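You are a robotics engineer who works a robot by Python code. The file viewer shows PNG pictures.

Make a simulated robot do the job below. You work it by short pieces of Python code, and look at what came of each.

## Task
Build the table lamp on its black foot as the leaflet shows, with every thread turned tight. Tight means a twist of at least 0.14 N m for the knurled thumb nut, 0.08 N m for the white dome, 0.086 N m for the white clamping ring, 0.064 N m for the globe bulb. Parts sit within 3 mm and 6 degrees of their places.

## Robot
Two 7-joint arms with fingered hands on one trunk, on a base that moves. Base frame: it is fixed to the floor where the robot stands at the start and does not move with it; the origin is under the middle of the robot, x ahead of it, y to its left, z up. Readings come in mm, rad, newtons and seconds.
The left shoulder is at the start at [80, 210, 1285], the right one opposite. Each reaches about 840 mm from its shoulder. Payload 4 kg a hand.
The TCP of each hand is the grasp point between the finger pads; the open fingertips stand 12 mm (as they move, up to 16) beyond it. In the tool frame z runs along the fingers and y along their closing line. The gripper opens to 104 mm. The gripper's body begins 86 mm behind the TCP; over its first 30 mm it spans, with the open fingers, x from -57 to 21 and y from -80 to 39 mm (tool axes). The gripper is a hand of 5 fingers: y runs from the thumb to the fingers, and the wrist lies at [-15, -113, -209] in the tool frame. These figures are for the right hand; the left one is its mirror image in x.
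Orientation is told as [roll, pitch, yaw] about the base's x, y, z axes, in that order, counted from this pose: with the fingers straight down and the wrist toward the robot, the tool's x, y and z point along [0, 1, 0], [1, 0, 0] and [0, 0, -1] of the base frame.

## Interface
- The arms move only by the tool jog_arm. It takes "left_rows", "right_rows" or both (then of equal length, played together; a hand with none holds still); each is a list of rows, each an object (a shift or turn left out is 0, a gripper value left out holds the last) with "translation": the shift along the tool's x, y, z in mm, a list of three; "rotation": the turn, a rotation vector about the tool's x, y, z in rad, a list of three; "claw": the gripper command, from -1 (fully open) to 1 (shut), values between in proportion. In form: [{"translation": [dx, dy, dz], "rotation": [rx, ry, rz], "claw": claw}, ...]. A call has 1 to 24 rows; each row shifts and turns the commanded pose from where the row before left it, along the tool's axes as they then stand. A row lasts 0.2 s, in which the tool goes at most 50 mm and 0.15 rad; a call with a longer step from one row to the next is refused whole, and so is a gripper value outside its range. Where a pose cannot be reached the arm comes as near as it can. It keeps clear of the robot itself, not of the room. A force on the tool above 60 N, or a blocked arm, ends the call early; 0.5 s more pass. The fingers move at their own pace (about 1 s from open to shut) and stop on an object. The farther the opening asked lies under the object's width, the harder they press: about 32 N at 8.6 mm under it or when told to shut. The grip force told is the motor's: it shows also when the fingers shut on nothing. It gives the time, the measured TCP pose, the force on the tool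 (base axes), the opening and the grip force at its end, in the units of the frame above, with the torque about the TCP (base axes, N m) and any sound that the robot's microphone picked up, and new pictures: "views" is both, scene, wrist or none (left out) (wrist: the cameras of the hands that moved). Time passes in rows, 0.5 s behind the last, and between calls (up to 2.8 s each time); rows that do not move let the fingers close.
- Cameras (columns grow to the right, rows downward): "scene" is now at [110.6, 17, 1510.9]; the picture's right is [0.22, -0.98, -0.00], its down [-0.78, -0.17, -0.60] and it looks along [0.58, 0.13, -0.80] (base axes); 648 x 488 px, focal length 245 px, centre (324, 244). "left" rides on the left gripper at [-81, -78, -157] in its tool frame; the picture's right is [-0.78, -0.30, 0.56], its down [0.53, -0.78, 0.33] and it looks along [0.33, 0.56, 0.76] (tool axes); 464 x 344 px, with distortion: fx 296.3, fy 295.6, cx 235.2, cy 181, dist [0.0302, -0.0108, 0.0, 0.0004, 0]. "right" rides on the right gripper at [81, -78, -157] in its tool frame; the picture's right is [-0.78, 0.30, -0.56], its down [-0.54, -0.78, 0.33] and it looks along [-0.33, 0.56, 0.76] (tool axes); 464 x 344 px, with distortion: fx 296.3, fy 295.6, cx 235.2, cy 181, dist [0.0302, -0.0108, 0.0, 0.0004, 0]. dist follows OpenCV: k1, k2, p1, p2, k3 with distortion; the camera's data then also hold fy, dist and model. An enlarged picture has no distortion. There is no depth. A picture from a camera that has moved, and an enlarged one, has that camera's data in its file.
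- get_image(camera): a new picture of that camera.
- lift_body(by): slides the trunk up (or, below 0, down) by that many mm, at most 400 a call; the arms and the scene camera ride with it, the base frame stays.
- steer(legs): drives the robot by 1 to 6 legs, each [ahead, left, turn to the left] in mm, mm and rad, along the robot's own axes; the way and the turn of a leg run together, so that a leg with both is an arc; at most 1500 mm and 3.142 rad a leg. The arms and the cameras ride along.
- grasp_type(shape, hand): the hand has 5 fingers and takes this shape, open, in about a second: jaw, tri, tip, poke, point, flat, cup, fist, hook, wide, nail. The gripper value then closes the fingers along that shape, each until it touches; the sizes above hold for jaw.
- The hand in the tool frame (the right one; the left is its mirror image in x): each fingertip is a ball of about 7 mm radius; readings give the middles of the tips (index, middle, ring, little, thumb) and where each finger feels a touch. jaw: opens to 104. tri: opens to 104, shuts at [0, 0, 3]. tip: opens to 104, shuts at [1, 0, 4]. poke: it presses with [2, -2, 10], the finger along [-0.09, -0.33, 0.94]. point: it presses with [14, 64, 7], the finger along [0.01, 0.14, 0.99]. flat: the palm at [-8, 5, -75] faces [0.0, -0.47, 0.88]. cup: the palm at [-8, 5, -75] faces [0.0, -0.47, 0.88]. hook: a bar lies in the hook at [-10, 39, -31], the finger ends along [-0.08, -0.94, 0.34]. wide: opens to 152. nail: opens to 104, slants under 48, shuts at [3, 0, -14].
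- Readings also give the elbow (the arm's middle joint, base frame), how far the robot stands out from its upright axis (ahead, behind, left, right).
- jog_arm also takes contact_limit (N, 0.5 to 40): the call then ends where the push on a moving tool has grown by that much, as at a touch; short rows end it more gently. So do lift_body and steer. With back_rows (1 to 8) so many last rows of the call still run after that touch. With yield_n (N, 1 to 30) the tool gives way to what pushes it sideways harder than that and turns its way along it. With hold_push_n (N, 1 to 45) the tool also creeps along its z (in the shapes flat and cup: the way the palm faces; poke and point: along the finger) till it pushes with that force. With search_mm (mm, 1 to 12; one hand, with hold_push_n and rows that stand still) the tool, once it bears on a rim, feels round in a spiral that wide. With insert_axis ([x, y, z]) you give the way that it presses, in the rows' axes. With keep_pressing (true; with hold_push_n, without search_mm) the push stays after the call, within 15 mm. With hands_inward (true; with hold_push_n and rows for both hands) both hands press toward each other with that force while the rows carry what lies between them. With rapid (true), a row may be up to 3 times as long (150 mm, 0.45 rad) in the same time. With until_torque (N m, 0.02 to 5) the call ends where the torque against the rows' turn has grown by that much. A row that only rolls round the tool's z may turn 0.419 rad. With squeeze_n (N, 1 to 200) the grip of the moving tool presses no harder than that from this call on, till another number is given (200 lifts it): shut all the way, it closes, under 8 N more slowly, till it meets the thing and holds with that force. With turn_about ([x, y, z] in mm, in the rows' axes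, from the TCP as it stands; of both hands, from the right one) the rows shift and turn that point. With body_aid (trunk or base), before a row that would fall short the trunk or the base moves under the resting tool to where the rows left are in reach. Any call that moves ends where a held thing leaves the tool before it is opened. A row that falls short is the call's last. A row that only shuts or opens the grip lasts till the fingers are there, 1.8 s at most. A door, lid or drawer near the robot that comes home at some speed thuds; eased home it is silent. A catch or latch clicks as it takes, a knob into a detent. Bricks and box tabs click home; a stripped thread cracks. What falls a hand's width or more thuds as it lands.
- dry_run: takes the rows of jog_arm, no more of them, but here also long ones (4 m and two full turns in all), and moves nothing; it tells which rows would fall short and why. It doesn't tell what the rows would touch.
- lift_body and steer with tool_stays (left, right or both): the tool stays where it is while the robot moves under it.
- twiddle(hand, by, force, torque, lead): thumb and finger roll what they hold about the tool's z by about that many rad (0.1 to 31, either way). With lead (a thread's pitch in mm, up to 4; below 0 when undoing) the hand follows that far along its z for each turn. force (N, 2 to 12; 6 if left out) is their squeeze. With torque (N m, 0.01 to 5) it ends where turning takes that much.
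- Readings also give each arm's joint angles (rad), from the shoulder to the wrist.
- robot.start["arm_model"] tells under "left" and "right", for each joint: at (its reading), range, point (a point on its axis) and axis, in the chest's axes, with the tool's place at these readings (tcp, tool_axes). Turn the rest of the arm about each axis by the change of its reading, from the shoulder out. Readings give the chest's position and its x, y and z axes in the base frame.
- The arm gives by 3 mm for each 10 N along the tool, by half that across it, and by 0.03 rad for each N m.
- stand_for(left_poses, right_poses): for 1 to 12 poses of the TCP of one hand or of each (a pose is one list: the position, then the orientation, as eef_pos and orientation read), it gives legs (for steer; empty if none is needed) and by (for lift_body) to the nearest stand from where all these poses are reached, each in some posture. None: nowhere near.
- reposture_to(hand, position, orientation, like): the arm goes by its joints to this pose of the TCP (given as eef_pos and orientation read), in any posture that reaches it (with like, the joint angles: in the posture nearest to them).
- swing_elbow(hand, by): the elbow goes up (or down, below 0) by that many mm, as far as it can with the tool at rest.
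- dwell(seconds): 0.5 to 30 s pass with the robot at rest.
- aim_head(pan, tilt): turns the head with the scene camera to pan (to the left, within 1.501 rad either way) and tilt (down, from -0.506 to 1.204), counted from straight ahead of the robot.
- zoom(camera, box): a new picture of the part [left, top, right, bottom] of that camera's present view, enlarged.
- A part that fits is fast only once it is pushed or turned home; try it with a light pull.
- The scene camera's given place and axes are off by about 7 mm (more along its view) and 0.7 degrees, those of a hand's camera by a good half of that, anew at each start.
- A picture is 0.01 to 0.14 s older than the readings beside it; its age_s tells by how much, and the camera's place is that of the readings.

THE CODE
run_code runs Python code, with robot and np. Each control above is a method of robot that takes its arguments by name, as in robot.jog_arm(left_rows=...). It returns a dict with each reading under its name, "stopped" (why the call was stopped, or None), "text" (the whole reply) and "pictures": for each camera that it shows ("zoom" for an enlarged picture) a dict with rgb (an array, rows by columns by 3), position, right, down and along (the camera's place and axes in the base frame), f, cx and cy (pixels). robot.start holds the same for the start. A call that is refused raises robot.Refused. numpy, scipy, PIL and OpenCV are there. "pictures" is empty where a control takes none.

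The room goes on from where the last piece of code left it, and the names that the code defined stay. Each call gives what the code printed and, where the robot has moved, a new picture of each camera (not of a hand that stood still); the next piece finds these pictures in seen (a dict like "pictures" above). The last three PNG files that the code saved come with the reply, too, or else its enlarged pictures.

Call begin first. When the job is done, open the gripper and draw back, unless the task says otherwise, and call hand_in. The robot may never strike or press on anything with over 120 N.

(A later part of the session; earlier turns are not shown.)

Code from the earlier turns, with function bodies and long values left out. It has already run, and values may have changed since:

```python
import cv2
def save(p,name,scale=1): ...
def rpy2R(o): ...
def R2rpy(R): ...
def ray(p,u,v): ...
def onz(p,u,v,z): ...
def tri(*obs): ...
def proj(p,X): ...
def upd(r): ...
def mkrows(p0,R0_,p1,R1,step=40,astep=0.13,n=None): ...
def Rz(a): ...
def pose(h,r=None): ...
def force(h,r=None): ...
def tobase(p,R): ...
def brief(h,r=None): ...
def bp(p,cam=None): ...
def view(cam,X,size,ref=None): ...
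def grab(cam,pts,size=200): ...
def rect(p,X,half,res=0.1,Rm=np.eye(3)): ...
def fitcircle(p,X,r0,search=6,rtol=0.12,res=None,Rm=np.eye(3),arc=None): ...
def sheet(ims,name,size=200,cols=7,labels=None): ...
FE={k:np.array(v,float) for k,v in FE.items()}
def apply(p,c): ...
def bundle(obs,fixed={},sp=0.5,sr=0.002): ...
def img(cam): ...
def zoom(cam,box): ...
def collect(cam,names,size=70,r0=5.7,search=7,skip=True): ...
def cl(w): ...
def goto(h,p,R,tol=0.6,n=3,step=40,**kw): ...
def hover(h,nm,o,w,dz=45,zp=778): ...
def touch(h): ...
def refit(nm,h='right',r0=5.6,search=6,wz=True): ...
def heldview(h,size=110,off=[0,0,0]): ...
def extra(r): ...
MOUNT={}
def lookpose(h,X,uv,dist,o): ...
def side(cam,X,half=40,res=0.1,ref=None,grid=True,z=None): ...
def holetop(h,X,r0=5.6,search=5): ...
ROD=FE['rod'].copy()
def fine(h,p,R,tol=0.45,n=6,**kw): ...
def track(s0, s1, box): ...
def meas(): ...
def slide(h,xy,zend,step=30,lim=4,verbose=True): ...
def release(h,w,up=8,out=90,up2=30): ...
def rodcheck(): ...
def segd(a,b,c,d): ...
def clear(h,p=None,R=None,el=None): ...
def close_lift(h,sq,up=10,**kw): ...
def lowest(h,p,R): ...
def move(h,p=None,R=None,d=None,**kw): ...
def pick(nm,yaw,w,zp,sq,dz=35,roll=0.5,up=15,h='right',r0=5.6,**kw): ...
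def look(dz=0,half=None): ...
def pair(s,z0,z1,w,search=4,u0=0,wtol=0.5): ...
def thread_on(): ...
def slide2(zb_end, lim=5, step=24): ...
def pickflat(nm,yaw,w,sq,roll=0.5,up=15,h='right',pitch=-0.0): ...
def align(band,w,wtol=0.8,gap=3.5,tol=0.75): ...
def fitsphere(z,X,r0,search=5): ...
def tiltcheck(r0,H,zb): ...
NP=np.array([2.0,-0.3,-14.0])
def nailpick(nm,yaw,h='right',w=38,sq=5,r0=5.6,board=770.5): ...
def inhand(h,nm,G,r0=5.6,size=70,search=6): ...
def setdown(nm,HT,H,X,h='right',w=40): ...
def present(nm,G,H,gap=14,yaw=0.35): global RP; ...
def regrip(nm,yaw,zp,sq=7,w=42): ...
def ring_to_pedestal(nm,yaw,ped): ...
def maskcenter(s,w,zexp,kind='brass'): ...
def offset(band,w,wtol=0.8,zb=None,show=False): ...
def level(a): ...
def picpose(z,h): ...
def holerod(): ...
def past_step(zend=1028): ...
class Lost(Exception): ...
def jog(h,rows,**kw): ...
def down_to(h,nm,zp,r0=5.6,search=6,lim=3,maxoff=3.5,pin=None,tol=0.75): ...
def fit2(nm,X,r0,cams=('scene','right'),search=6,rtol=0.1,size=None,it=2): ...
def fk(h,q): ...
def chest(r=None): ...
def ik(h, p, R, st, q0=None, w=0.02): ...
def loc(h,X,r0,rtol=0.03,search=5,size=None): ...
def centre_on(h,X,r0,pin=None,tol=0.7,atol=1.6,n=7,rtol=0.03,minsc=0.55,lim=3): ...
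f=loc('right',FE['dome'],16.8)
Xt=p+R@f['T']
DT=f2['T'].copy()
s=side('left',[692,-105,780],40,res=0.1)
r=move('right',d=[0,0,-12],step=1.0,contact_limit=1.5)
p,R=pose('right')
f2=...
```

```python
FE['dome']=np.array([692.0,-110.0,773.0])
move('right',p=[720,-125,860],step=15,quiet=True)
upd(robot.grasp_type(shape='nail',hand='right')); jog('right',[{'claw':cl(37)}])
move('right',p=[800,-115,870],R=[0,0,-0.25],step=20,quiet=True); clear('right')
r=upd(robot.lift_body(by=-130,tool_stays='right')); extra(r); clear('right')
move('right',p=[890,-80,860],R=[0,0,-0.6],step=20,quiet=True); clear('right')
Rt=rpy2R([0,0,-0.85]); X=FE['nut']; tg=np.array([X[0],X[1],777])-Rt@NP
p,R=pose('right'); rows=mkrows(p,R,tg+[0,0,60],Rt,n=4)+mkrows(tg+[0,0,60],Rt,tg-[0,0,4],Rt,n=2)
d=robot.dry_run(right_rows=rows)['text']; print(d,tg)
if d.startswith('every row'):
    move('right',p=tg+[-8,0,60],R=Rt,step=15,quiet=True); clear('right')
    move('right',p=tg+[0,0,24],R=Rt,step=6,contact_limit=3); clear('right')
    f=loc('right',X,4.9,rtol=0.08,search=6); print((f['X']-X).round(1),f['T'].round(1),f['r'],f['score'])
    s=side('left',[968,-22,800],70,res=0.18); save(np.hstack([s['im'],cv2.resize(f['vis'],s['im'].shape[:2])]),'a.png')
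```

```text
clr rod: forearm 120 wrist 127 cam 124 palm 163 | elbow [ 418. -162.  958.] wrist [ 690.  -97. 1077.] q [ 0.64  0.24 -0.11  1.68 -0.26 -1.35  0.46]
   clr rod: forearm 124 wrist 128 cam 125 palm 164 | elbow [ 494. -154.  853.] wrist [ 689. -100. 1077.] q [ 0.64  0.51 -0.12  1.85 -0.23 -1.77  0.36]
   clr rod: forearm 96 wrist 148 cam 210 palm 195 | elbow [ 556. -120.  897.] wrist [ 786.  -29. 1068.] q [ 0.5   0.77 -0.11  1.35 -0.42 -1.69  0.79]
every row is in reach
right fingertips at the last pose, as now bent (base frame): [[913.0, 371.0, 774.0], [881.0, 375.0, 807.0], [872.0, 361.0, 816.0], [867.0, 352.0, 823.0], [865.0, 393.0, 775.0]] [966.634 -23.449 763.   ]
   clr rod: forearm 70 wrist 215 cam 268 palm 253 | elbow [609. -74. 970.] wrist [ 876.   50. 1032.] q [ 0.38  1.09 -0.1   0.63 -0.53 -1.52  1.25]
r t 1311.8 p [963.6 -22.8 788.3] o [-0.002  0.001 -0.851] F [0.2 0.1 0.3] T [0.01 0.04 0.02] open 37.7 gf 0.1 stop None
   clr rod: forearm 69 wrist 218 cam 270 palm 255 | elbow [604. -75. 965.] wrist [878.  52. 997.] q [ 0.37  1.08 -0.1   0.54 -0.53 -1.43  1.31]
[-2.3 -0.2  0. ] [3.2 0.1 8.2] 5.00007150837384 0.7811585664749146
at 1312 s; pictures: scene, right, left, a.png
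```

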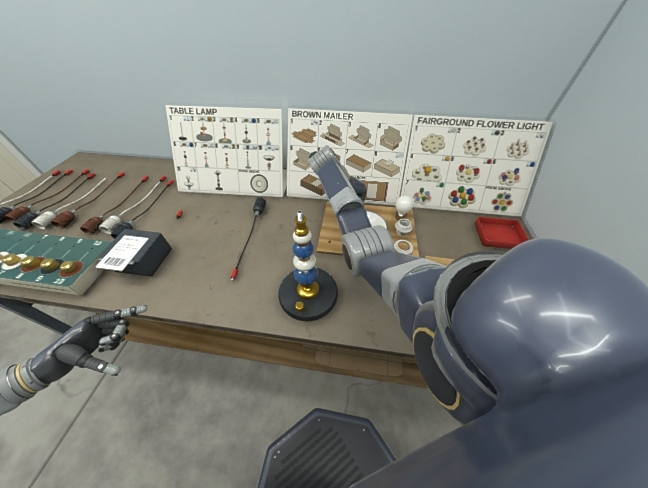

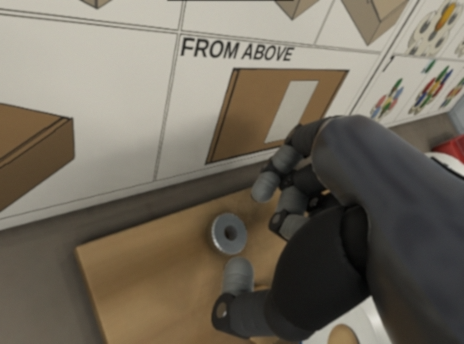

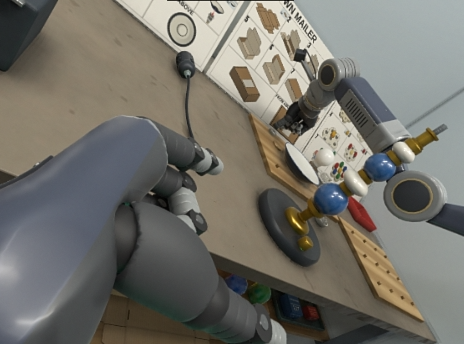

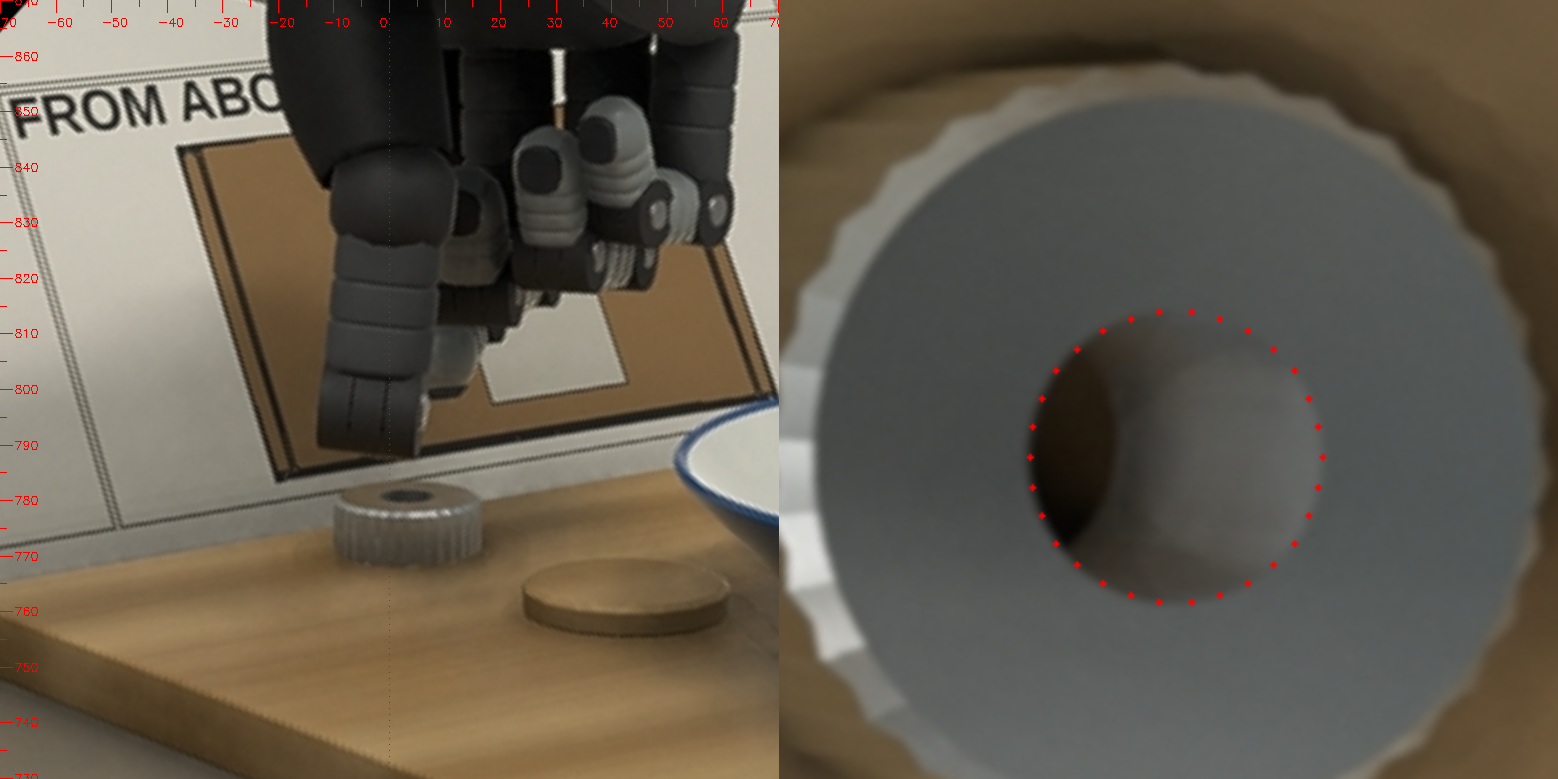

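```python
jog('right',[{'translation':[0.8/4,0.4/4,19/4]}]*4,contact_limit=3); brief('right')
ok,f=centre_on('right',X,4.9,pin=np.array([1.6,-0.6,-14]),rtol=0.06,tol=0.6,atol=1.3); print(ok)
if ok:
    r=jog('right',[{'translation':[0,0,1.2]}]*9,contact_limit=2.5); brief('right'); touch('right')
    f=loc('right',X,4.9,rtol=0.06); print(f['T'].round(1),f['r'],f['score'])
    s=side('left',[968,-22,785],40,res=0.1); save(np.hstack([s['im'],cv2.resize(f['vis'],s['im'].shape[:2])]),'a.png')
```

```text
r t 1313.7 p [965.8 -23.4 769.2] o [-0.002  0.001 -0.851] F [-0.4  0.1 -0.4] T [-0.04 -0.04 -0.01] open 37.7 gf 0.0 stop None
   tool-frame off [-0.2 -0.4  4.4] r 5.03 sc 0.77
True
r t 1315.8 p [965.7 -22.4 765.1] o [-0.001 -0.001 -0.851] F [-0.6  0.5  1. ] T [-0.03 -0.05  0.  ] open 38.1 gf 0.1 stop stopped in row 8 (right hand): the force on the tool changed by as much as was asked; the commanded pose now lies on the row's line, as far along as the tool got
   touch [[5.3, 22.3, -6.1], None, None, None, None] tips [2.4, 26.1, -13.5] [0.6, -26.6, -15.3]
[  1.2  -0.1 -14.4] 5.037975213534228 0.705274760723114
at 1316 s; pictures: scene, right, a.png
```

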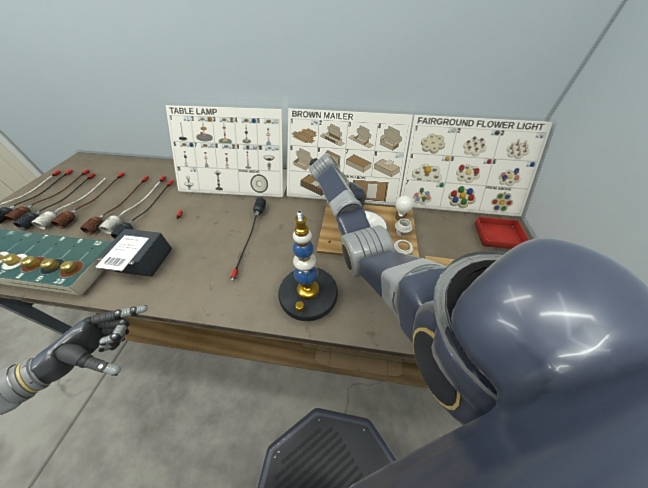

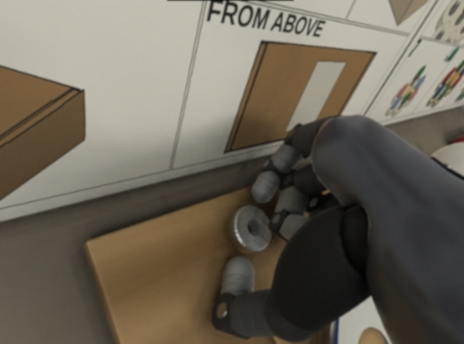

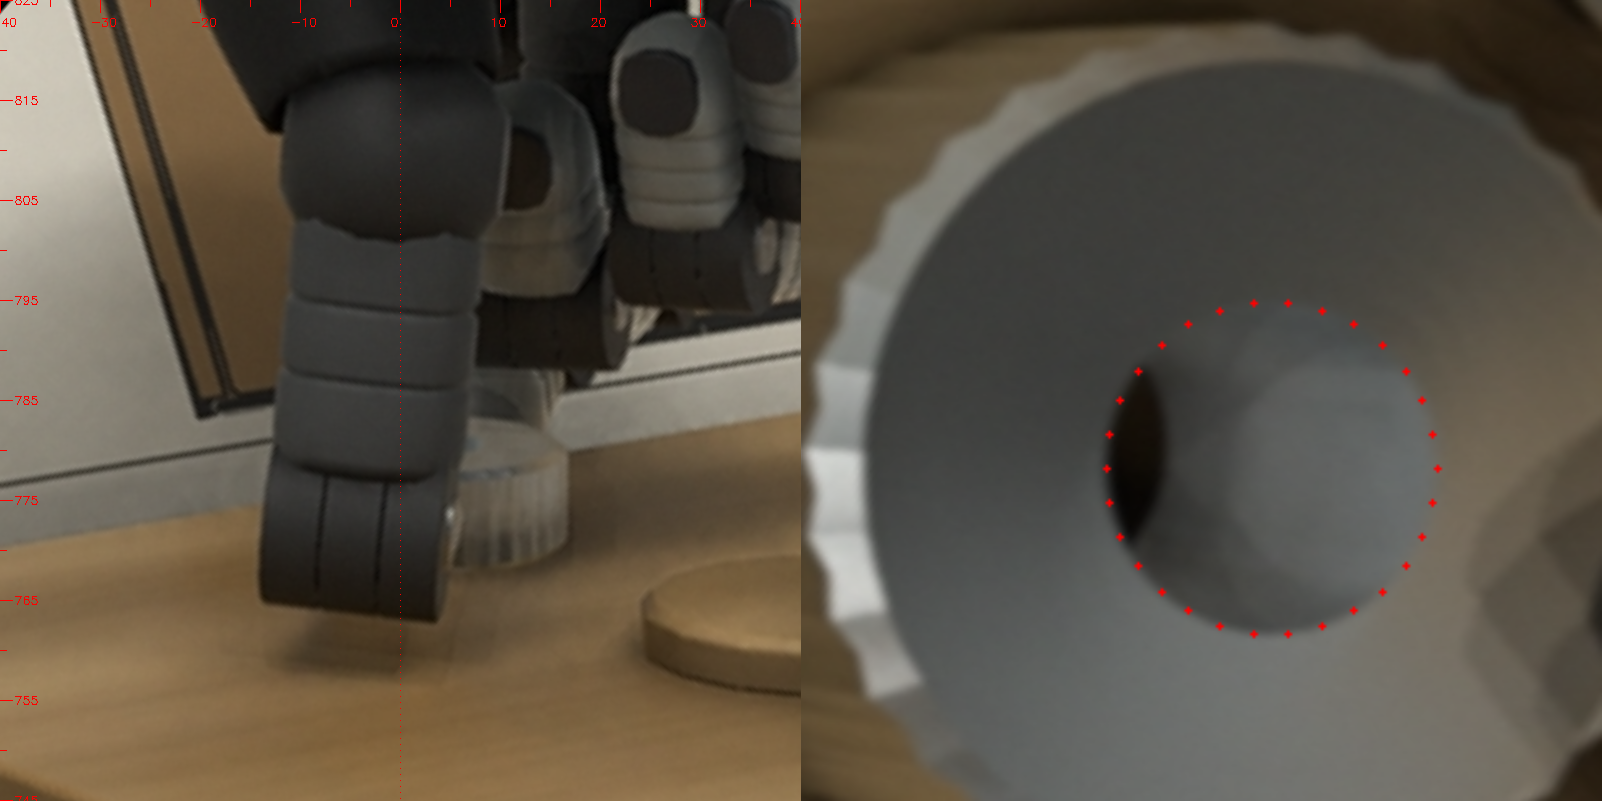

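```python
G=close_lift('right',5,up=14,hold_push_n=3)
p,R=pose('right'); Xt=p+R@np.array([1.5,-0.3,-16]); f=loc('right',Xt,4.95,rtol=0.06); print(f['T'].round(1),f['r'],f['score'])
s=side('left',[968,-22,790],30,res=0.075); save(np.hstack([s['im'],cv2.resize(f['vis'],s['im'].shape[:2])]),'a.png'); save(view('right',Xt,80),'b.png',1.6)
```

```text
r t 1317.3 p [964.2 -21.8 764.8] o [-0.001  0.001 -0.851] F [-0.1  0.4  1.6] T [-0.03  0.    0.03] open 23.3 gf 5.2 stop None
   touch [[1.4, 14.1, -12.0], None, None, None, [0.5, -14.7, -14.7]] tips [3.0, 18.5, -13.4] [2.4, -20.4, -14.3]
r t 1319.4 p [966.8 -21.2 779. ] o [-0.001  0.001 -0.851] F [ 0.6 -0.3 -0.5] T [0.02 0.   0.01] open 21.8 gf 3.1 stop None
   touch [[1.6, 11.1, -13.9], None, None, None, [0.4, -14.1, -14.9]] tips [3.0, 18.5, -13.4] [2.2, -19.8, -14.7]
r t 1320.9 p [966.6 -21.3 778.8] o [-0.002  0.001 -0.851] F [-0.7 -0.3  0.4] T [-0.04  0.02 -0.03] open 21.8 gf 3.6 stop None
[  2.7  -2.2 -16.9] 4.972872445430938 0.9135488271713257
at 1321 s; pictures: scene, right, a.png, b.png
```

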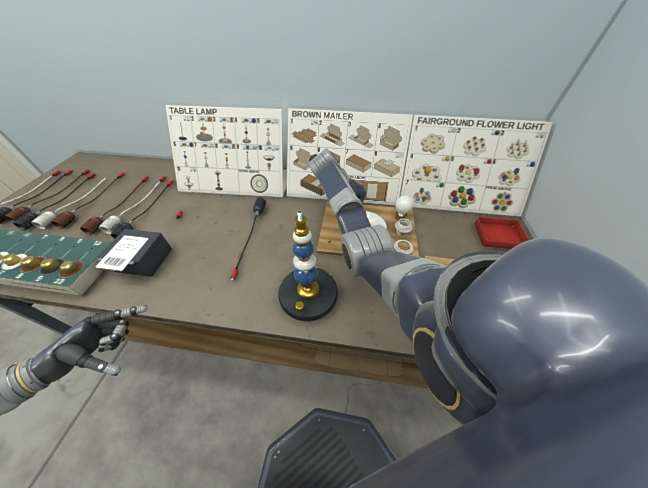

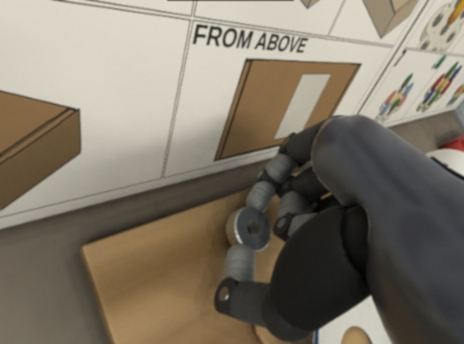

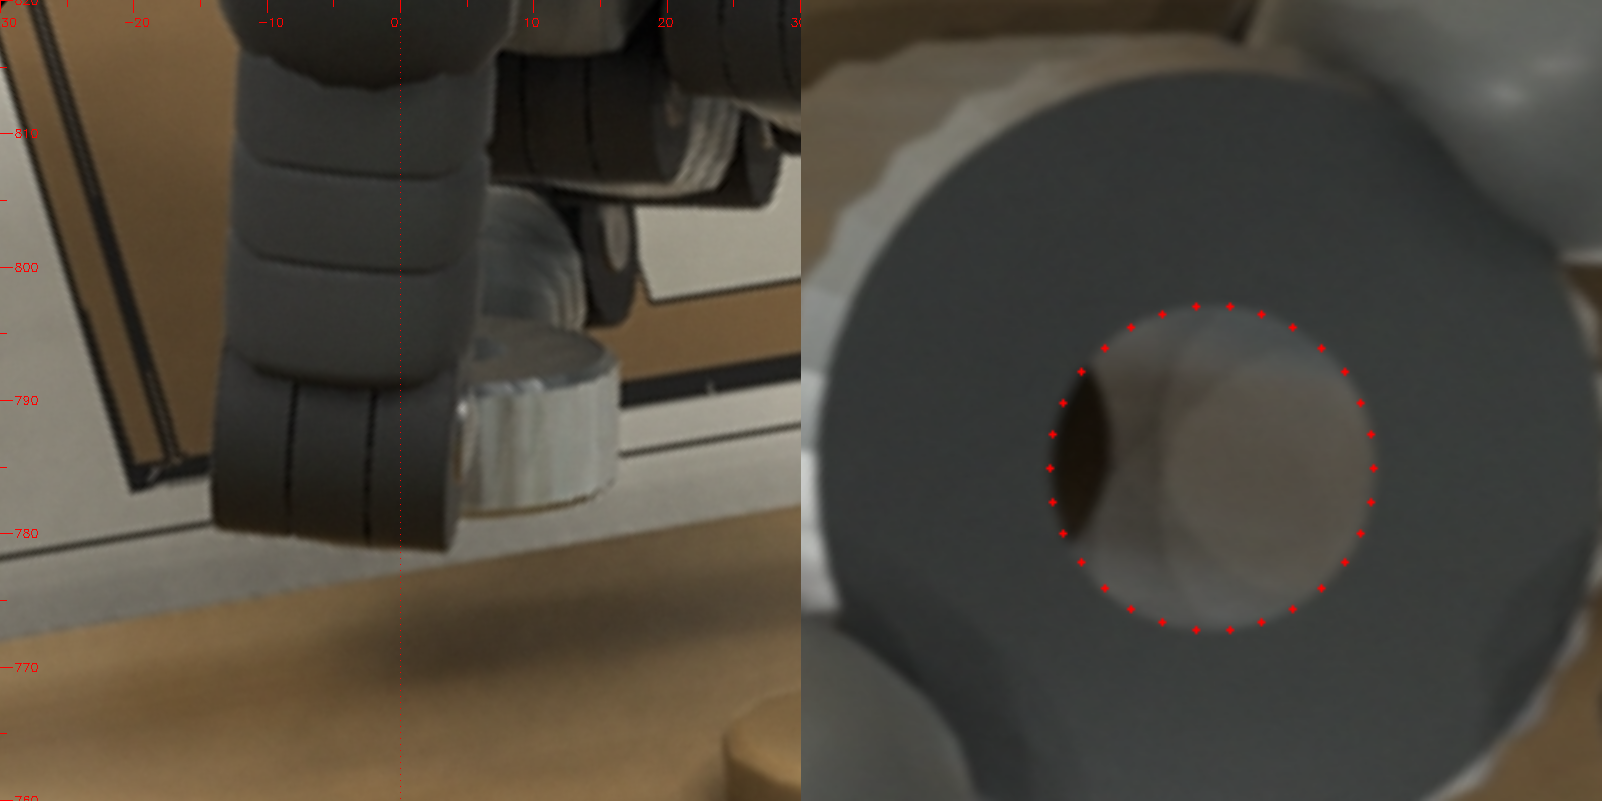

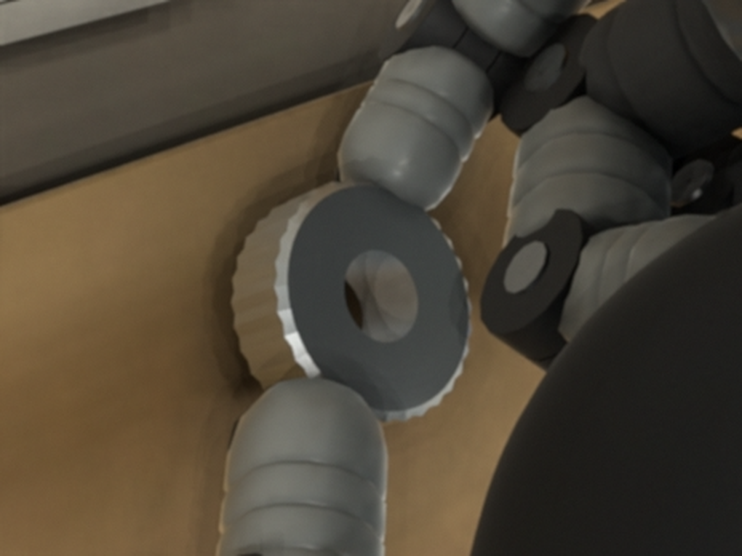

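```python
def nutT(z=-15.0):
    ref=img('right'); p,R=picpose(ref,'right'); Xt=p+R@np.array([1.5,-0.5,z]); zz=view('right',Xt,70,ref); p,R=picpose(zz,'right'); Xt=p+R@np.array([1.5,-0.5,z])
    f=fitcircle(zz,Xt,12.3,search=5,rtol=0.03,res=0.08); f['T']=R.T@(f['X']-p); print('   nut in tool',f['T'].round(2),'r %.2f sc %.2f'%(f['r'],f['score'])); return f
jog('right',[{'translation':[0,0,3]}]*3); nutT()
for i in range(3):
    upd(robot.dwell(seconds=5)); brief('right'); touch('right'); f=nutT()
save(f['vis'],'a.png',1.3)
```

```text
nut in tool [  1.38  -0.98 -15.  ] r 12.50 sc 0.70
r t 1326.7 p [966.1 -22.7 769.1] o [-0.002  0.001 -0.851] F [-0.1 -0.9  0. ] T [-0.01 -0.    0.01] open 21.6 gf 2.7 stop None
   touch [[1.7, 13.2, -13.7], None, None, None, [1.2, -14.3, -15.0]] tips [3.0, 18.5, -13.4] [2.2, -19.8, -14.7]
   nut in tool [  0.97  -0.72 -15.  ] r 12.46 sc 0.69
r t 1331.7 p [966.1 -22.7 769.1] o [-0.002  0.001 -0.851] F [-0.2  0.8 -0.4] T [-0.01  0.03  0.01] open 21.6 gf 2.9 stop None
   touch [[2.1, 13.0, -13.9], None, None, None, [0.8, -14.0, -15.1]] tips [3.0, 18.5, -13.4] [2.2, -19.8, -14.7]
   nut in tool [  0.98  -0.71 -15.  ] r 12.46 sc 0.70
r t 1336.7 p [966.1 -22.7 769.1] o [-0.002  0.001 -0.851] F [ 0.5 -0.4 -1. ] T [-0.02  0.01 -0.01] open 22.0 gf 3.1 stop None
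   touch [[2.5, 11.8, -14.2], None, None, None, [0.7, -14.2, -14.7]] tips [3.3, 17.1, -13.7] [2.2, -19.8, -14.7]
   nut in tool [  1.3   -1.27 -15.  ] r 12.48 sc 0.70
at 1337 s; pictures: scene, right, a.png
```

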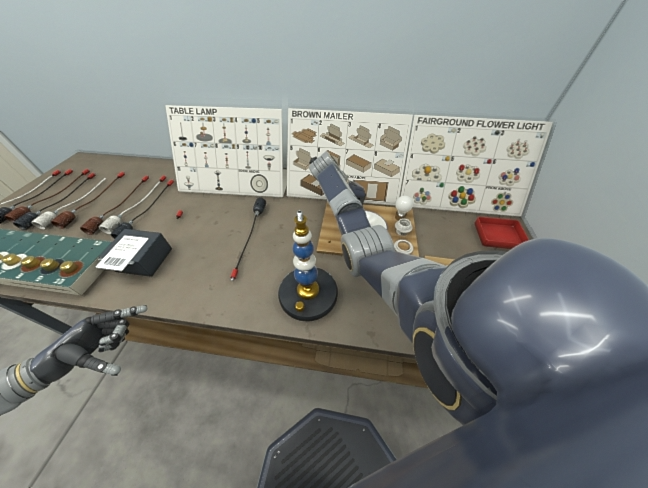

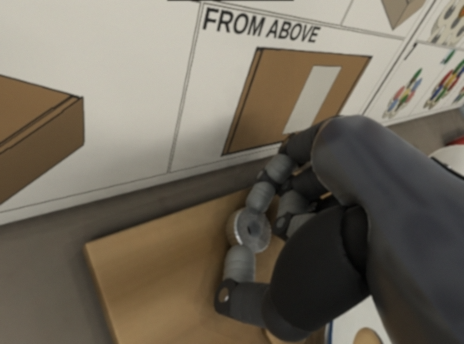

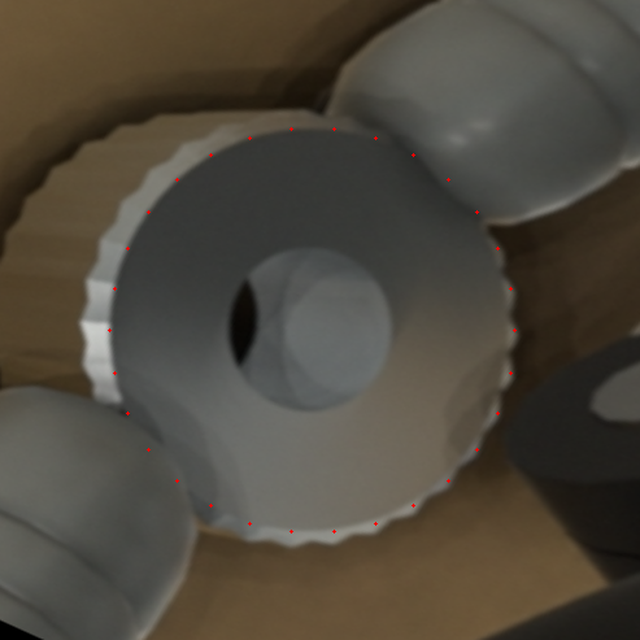

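```python
jog('right',[{'translation':[0,0,-6]}]*11); brief('right'); nutT()
move('right',p=[885,-70,838],R=[0,0,-0.6],step=10,quiet=True); clear('right'); nutT()
move('right',p=[800,-115,838],R=[0,0,-0.3],step=10,quiet=True); clear('right'); nutT()
r=upd(robot.lift_body(by=150,tool_stays='right')); extra(r); clear('right'); brief('right'); nutT()
move('right',p=[725,-200,830],R=[0,0,-0.1],step=10,quiet=True); nutT()
move('right',p=[700,-280,815],R=[0,0,0],step=10); clear('right'); nutT(); touch('right')
z=view('right',FE['disc']*[1,1,0]+[0,0,777],70); save(z,'a.png',1.5)
```

```text
r t 1339.3 p [965.  -22.3 836.4] o [-0.001  0.001 -0.851] F [-0.4  0.6 -0.2] T [ 0.01 -0.03  0.01] open 22.0 gf 3.3 stop None
   nut in tool [  1.28  -1.27 -15.  ] r 12.34 sc 0.85
   clr rod: forearm 87 wrist 140 cam 202 palm 187 | elbow [ 546. -117.  888.] wrist [ 784.  -17. 1047.] q [ 0.47  0.73 -0.1   1.33 -0.45 -1.65  0.83]
   nut in tool [  1.31  -1.29 -15.  ] r 12.38 sc 0.86
   clr rod: forearm 118 wrist 123 cam 126 palm 161 | elbow [ 467. -151.  844.] wrist [ 687.  -96. 1046.] q [ 0.6   0.42 -0.08  1.83 -0.28 -1.66  0.42]
   nut in tool [  1.28  -1.34 -15.  ] r 12.34 sc 0.84
   clr rod: forearm 118 wrist 123 cam 125 palm 161 | elbow [ 402. -162.  978.] wrist [ 686.  -96. 1043.] q [ 0.62  0.18 -0.11  1.56 -0.32 -1.17  0.57]
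r t 1347.7 p [ 800.1 -115.2  835.1] o [ 0.    -0.006 -0.298] F [ 0.4 -0.1 -0.3] T [ 0.03 -0.01  0.02] open 22.0 gf 3.1 stop None
   nut in tool [  1.29  -1.27 -15.  ] r 12.35 sc 0.84
   nut in tool [  1.26  -1.26 -15.  ] r 12.36 sc 0.82
r t 1352.5 p [ 701.4 -279.6  815.1] o [0.001 0.001 0.001] F [-0.1 -0.2 -0.1] T [ 0.01 -0.03  0.01] open 22.0 gf 3.1 stop None
   clr rod: forearm 265 wrist 302 cam 229 palm 313 | elbow [ 327. -148.  979.] wrist [ 589. -295. 1024.] q [ 0.95 -0.07  0.31  1.73  0.36 -1.11 -0.58]
   nut in tool [  1.27  -1.28 -15.  ] r 12.33 sc 0.85
   touch [[1.5, 11.7, -13.8], None, None, None, [0.8, -14.7, -14.9]] tips [3.3, 17.1, -13.7] [2.2, -19.8, -14.7]
at 1353 s; pictures: scene, right, left, a.png
```

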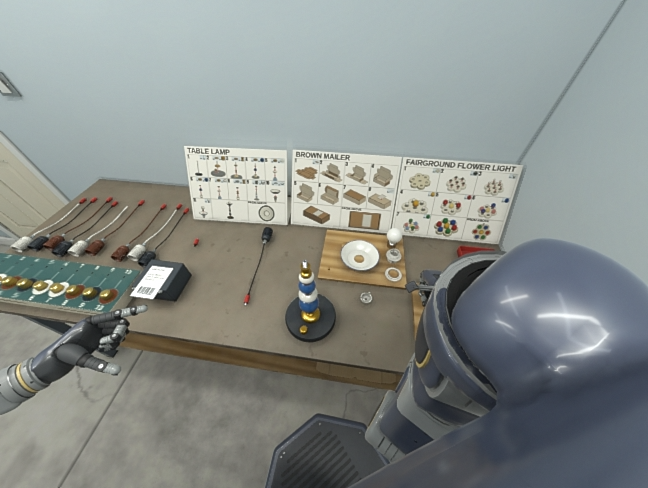

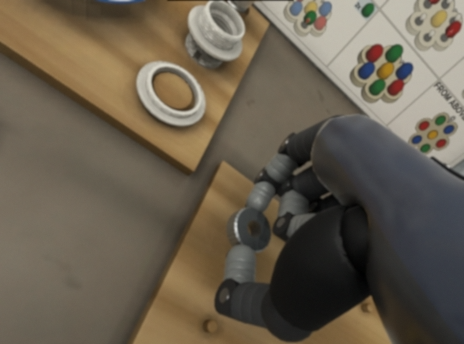

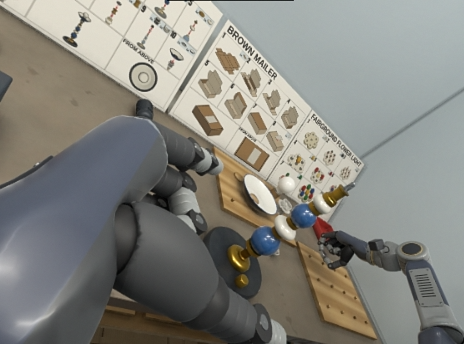

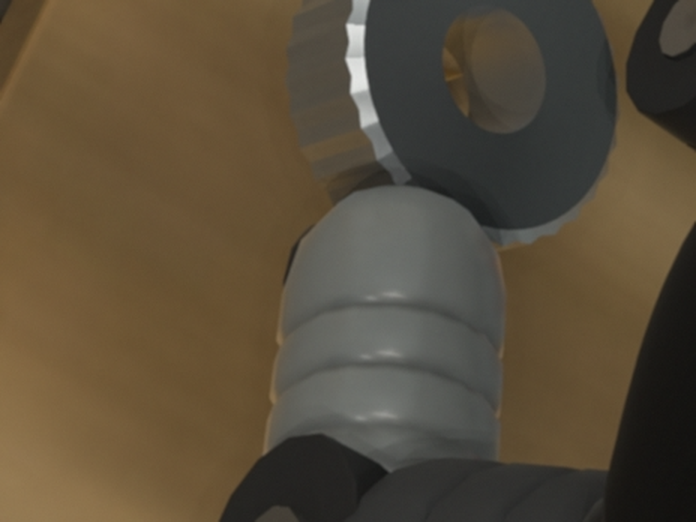

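```python
ref=img('right'); Xp=onz(ref,211,326,777); print(Xp.round(1))
z=view('right',Xp,50); f=fitcircle(z,Xp,4.2,search=5,rtol=0.25); print(f['X'].round(1),f['r'],f['score'])
save(np.hstack([cv2.resize(z['rgb'],(667,500)),cv2.resize(f['vis'],(500,500))]),'a.png')
p,R=pose('right'); s=side('left',p+[0,0,-10],45,res=0.12); save(s['im'],'b.png')
```

```text
[ 651.2 -302.4  777. ]
[ 651.3 -303.5  777. ] 3.7344510500277033 0.7385062575340271
at 1353 s; pictures: a.png, b.png
```

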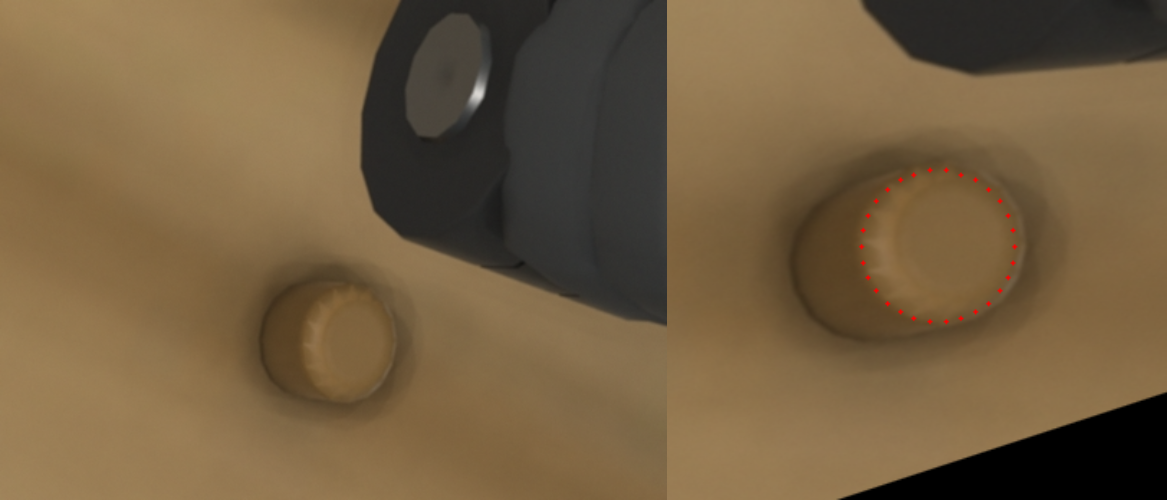

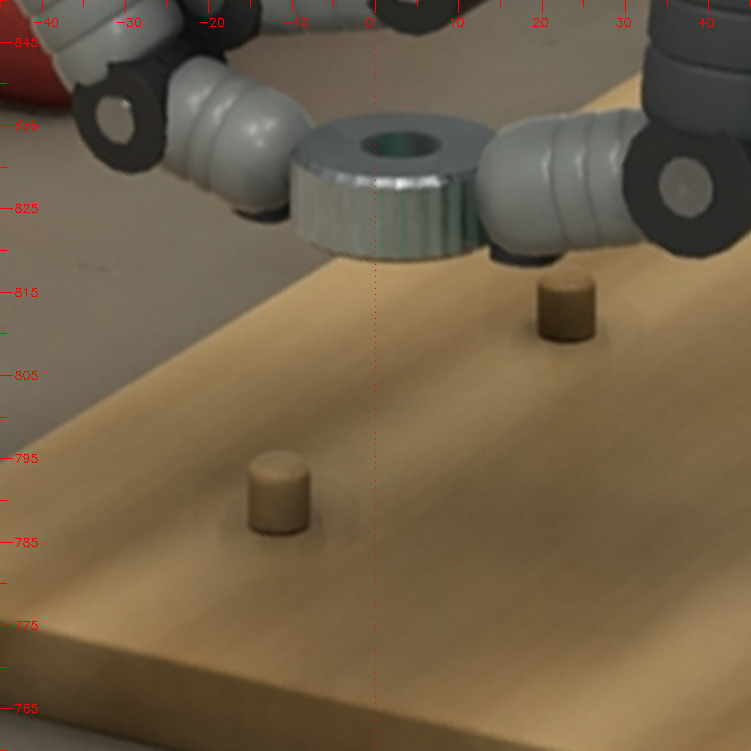

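```python
c,Rc=chest(); print(c)
for zt in (1276,1350,1430):
    st=(c[0],c[1],0.744,zt); q=None
    for p,y in [([700,-280,900],0),([690,-200,1000],0.5),([650,-80,1080],1.0),([606,62,1075],1.4),([606,62,1035],1.4),([606,62,1045],0.5),([606,62,1160],1.4)]:
        q,e,P=ik('right',p,rpy2R([0,0,y]),st,q); print(zt,p,y,'err %.1f'%e,q.round(2),'el',P[3].round(0),'wr',P[5].round(0))
    for az in (115,125,135):
        a=np.radians(az); R=rpy2R([-1.45,0,-0.3+np.radians(az-103)]); cam=ROD+290*np.array([np.cos(a),np.sin(a),0])+[0,0,3]; p=cam-R@MOUNT['left'][0]
        q,e,P=ik('left',p,R,st); print('    left',az,p.round(0),'err %.1f'%e,q.round(2),'el',P[3].round(0),'wr',P[5].round(0))
```

```text
[ 166.969  -61.724 1275.1  ]
1276 [700, -280, 900] 0 err 0.1 [ 0.6   0.03  0.7   1.94  0.31 -1.4  -0.52] el [ 358. -152.  976.] wr [ 587. -295. 1109.]
1276 [690, -200, 1000] 0.5 err 0.2 [ 0.89  0.27  0.31  2.1   0.46 -1.92 -0.7 ] el [ 428. -167.  982.] wr [ 598. -267. 1209.]
1276 [650, -80, 1080] 1.0 err 0.1 [ 1.6   0.76 -0.9   2.2   1.15 -1.82 -0.14] el [ 484. -324. 1051.] wr [ 601. -183. 1289.]
1276 [606, 62, 1075] 1.4 err 0.1 [ 1.29  1.17 -1.29  2.11  1.31 -1.36  0.05] el [ 590. -323. 1155.] wr [ 601.  -52. 1284.]
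1276 [606, 62, 1035] 1.4 err 0.1 [ 1.35  1.07 -1.42  2.1   1.2  -1.29 -0.01] el [ 571. -329. 1130.] wr [ 601.  -52. 1244.]
1276 [606, 62, 1045] 0.5 err 0.1 [ 1.07  1.38 -1.6   2.27  0.77 -1.57  1.4 ] el [ 639. -277. 1220.] wr [ 514.   -5. 1254.]
1276 [606, 62, 1160] 1.4 err 0.1 [ 1.2   1.39 -1.04  2.05  1.55 -1.49  0.15] el [ 622. -308. 1212.] wr [ 601.  -52. 1369.]
    left 115 [546. 178. 963.] err 0.1 [ 0.32  0.97 -1.7   0.77 -0.26  1.17  2.57] el [ 185.  373. 1110.] wr [452. 397. 974.]
    left 125 [527. 166. 963.] err 0.1 [ 0.53  1.03 -1.99  1.11  0.04  0.86  2.39] el [ 141.  400. 1129.] wr [396. 365. 974.]
    left 135 [510. 151. 963.] err 0.1 [ 0.67  1.04 -2.14  1.36  0.34  0.62  2.09] el [ 106.  408. 1133.] wr [347. 324. 974.]
1350 [700, -280, 900] 0 err 0.0 [ 0.54 -0.08  0.69  1.76  0.36 -1.12 -0.53] el [ 324. -159. 1053.] wr [ 587. -295. 1109.]
1350 [690, -200, 1000] 0.5 err 0.1 [ 0.59  0.07  0.59  2.    0.47 -1.65 -0.81] el [ 370. -152. 1050.] wr [ 598. -267. 1209.]
1350 [650, -80, 1080] 1.0 err 0.2 [ 0.91  0.23 -0.09  2.17  0.63 -1.97 -0.69] el [ 414. -174. 1054.] wr [ 601. -183. 1289.]
1350 [606, 62, 1075] 1.4 err 0.1 [ 1.04  0.4  -0.86  2.08  0.76 -1.74 -0.44] el [ 462. -209. 1069.] wr [ 601.  -52. 1284.]
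1350 [606, 62, 1035] 1.4 err 0.1 [ 0.8   0.19 -0.55  2.03  0.59 -1.71 -0.66] el [ 406. -176. 1053.] wr [ 601.  -52. 1244.]
1350 [606, 62, 1045] 0.5 err 0.1 [ 0.34  0.06 -0.43  2.2  -0.18 -1.63  0.27] el [ 369. -172. 1050.] wr [ 514.   -6. 1254.]
1350 [606, 62, 1160] 1.4 err 0.1 [ 1.28  1.19 -1.25  2.11  1.34 -1.38  0.07] el [ 595. -321. 1234.] wr [ 601.  -52. 1369.]
    left 115 [546. 178. 963.] err 0.3 [ 0.06  0.81 -1.26  0.33 -0.56  1.4   2.46] el [ 216.  311. 1139.] wr [452. 397. 974.]
    left 125 [527. 166. 963.] err 0.1 [ 0.43  0.75 -1.68  0.79 -0.33  1.04  2.42] el [ 142.  344. 1133.] wr [396. 365. 974.]
    left 135 [510. 151. 963.] err 0.1 [ 0.66  0.77 -2.    1.08 -0.01  0.76  2.2 ] el [ 100.  360. 1142.] wr [347. 324. 974.]
1430 [700, -280, 900] 0 err 0.0 [ 0.54 -0.1   0.67  1.5   0.43 -0.86 -0.62] el [ 318. -161. 1133.] wr [ 587. -295. 1109.]
1430 [690, -200, 1000] 0.5 err 0.1 [ 0.39 -0.08  0.73  1.82  0.54 -1.34 -0.88] el [ 326. -164. 1132.] wr [ 598. -267. 1209.]
1430 [650, -80, 1080] 1.0 err 0.2 [ 0.3   0.    0.53  2.06  0.56 -1.7  -0.91] el [ 347. -162. 1130.] wr [ 601. -183. 1289.]
1430 [606, 62, 1075] 1.4 err 0.1 [ 0.21  0.07  0.1   1.97  0.51 -1.63 -0.82] el [ 367. -161. 1130.] wr [ 601.  -52. 1284.]
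1430 [606, 62, 1035] 1.4 err 0.1 [ 0.21  0.01  0.09  1.88  0.52 -1.5  -0.89] el [ 350. -171. 1130.] wr [ 601.  -52. 1244.]
1430 [606, 62, 1045] 0.5 err 0.1 [ 0.14 -0.14 -0.2   2.04 -0.21 -1.29  0.28] el [ 319. -201. 1136.] wr [ 514.   -5. 1254.]
1430 [606, 62, 1160] 1.4 err 0.1 [ 0.97  0.39 -0.78  2.08  0.75 -1.77 -0.44] el [ 462. -201. 1148.] wr [ 601.  -52. 1369.]
    left 115 [546. 178. 963.] err 499.1 [-0.55  0.84 -1.18  0.05 -0.22  1.99  2.16] el [ 293.  206. 1226.] wr [ 527.  219. 1038.]
    left 125 [527. 166. 963.] err 1.0 [-0.05  0.66 -1.01  0.13 -0.61  1.36  2.24] el [ 205.  271. 1187.] wr [396. 365. 974.]
    left 135 [510. 151. 963.] err 0.1 [ 0.42  0.48 -1.41  0.63 -0.51  1.03  2.26] el [ 118.  277. 1163.] wr [347. 324. 974.]
at 1353 s; pictures: none, as the robot has not moved
```

```python
r=upd(robot.lift_body(by=85,tool_stays='both')); extra(r); brief('right'); nutT()
def leftcam(az,zc,dist=290,**kw):
    a=np.radians(az); R=rpy2R([-1.45,0,-0.3+np.radians(az-103)]); cam=np.array([ROD[0]+dist*np.cos(a),ROD[1]+dist*np.sin(a),zc]); p=cam-R@MOUNT['left'][0]
    move('left',p=p,R=R,step=20,**kw); clear('left')
leftcam(128,1060)
move('right',p=[690,-200,990],R=[0,0,0.5],step=12,quiet=True); clear('right'); nutT()
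move('right',p=[650,-80,1085],R=[0,0,1.0],step=12,quiet=True); clear('right'); nutT()
Rt=rpy2R([0,0,1.4]); NT=np.array([1.5,-1.3,-15.5]); tg=ROD+[0,0,10+25]-Rt@NT
move('right',p=tg+[0,0,8],R=Rt,step=10,quiet=True); move('right',p=tg,R=Rt,step=4); clear('right'); nutT()
s=side('left',ROD+[0,0,10],40,res=0.1); z=view('scene',ROD+[0,0,20],130); save(s['im'],'a.png'); save(z,'b.png'); save(view('right',ROD+[0,0,10],110),'c.png',1.4)
```

```text
r t 1354.5 p [ 701.5 -279.2  815.1] o [0.003 0.005 0.003] F [-0.1 -0.3 -0.5] T [-0.04 -0.01  0.02] open 22.0 gf 3.0 stop None
   nut in tool [  1.26  -1.26 -14.99] r 12.33 sc 0.84
l t 1357.7 p [521.1 161.7 966.5] o [-1.45   0.001  0.138] F [0.4 0.9 0.8] T [-0.01  0.04 -0.01] open 98.7 gf 0.0 stop None
   clr rod: forearm 313 wrist 252 cam 276 palm 183 | elbow [ 135.  359. 1157.] wrist [380. 353. 977.] q [ 0.5   0.8  -1.89  0.88 -0.1   0.94  2.3 ]
   clr rod: forearm 256 wrist 273 cam 223 palm 251 | elbow [ 355. -157. 1063.] wrist [ 600. -268. 1201.] q [ 0.92  0.02  0.26  1.96  0.5  -1.57 -0.82]
   nut in tool [  1.24  -1.32 -15.  ] r 12.26 sc 0.83
   clr rod: forearm 226 wrist 230 cam 237 palm 167 | elbow [ 405. -161. 1061.] wrist [ 600. -184. 1291.] q [ 0.74  0.19  0.1   2.18  0.61 -1.97 -0.75]
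   nut in tool [  1.21  -1.25 -15.  ] r 12.33 sc 0.83
r t 1369.1 p [ 610.4   64.9 1075.1] o [ 0.003 -0.003  1.403] F [0.9 0.  0.3] T [-0.    0.01  0.02] open 22.0 gf 2.7 stop None
   clr rod: forearm 164 wrist 140 cam 165 palm 77 | elbow [ 421. -147. 1064.] wrist [ 607.  -50. 1284.] q [ 0.43  0.26 -0.14  2.06  0.57 -1.84 -0.65]
   nut in tool [  1.21  -1.32 -15.  ] r 12.28 sc 0.81
at 1369 s; pictures: scene, right, left, a.png, b.png, c.png
```

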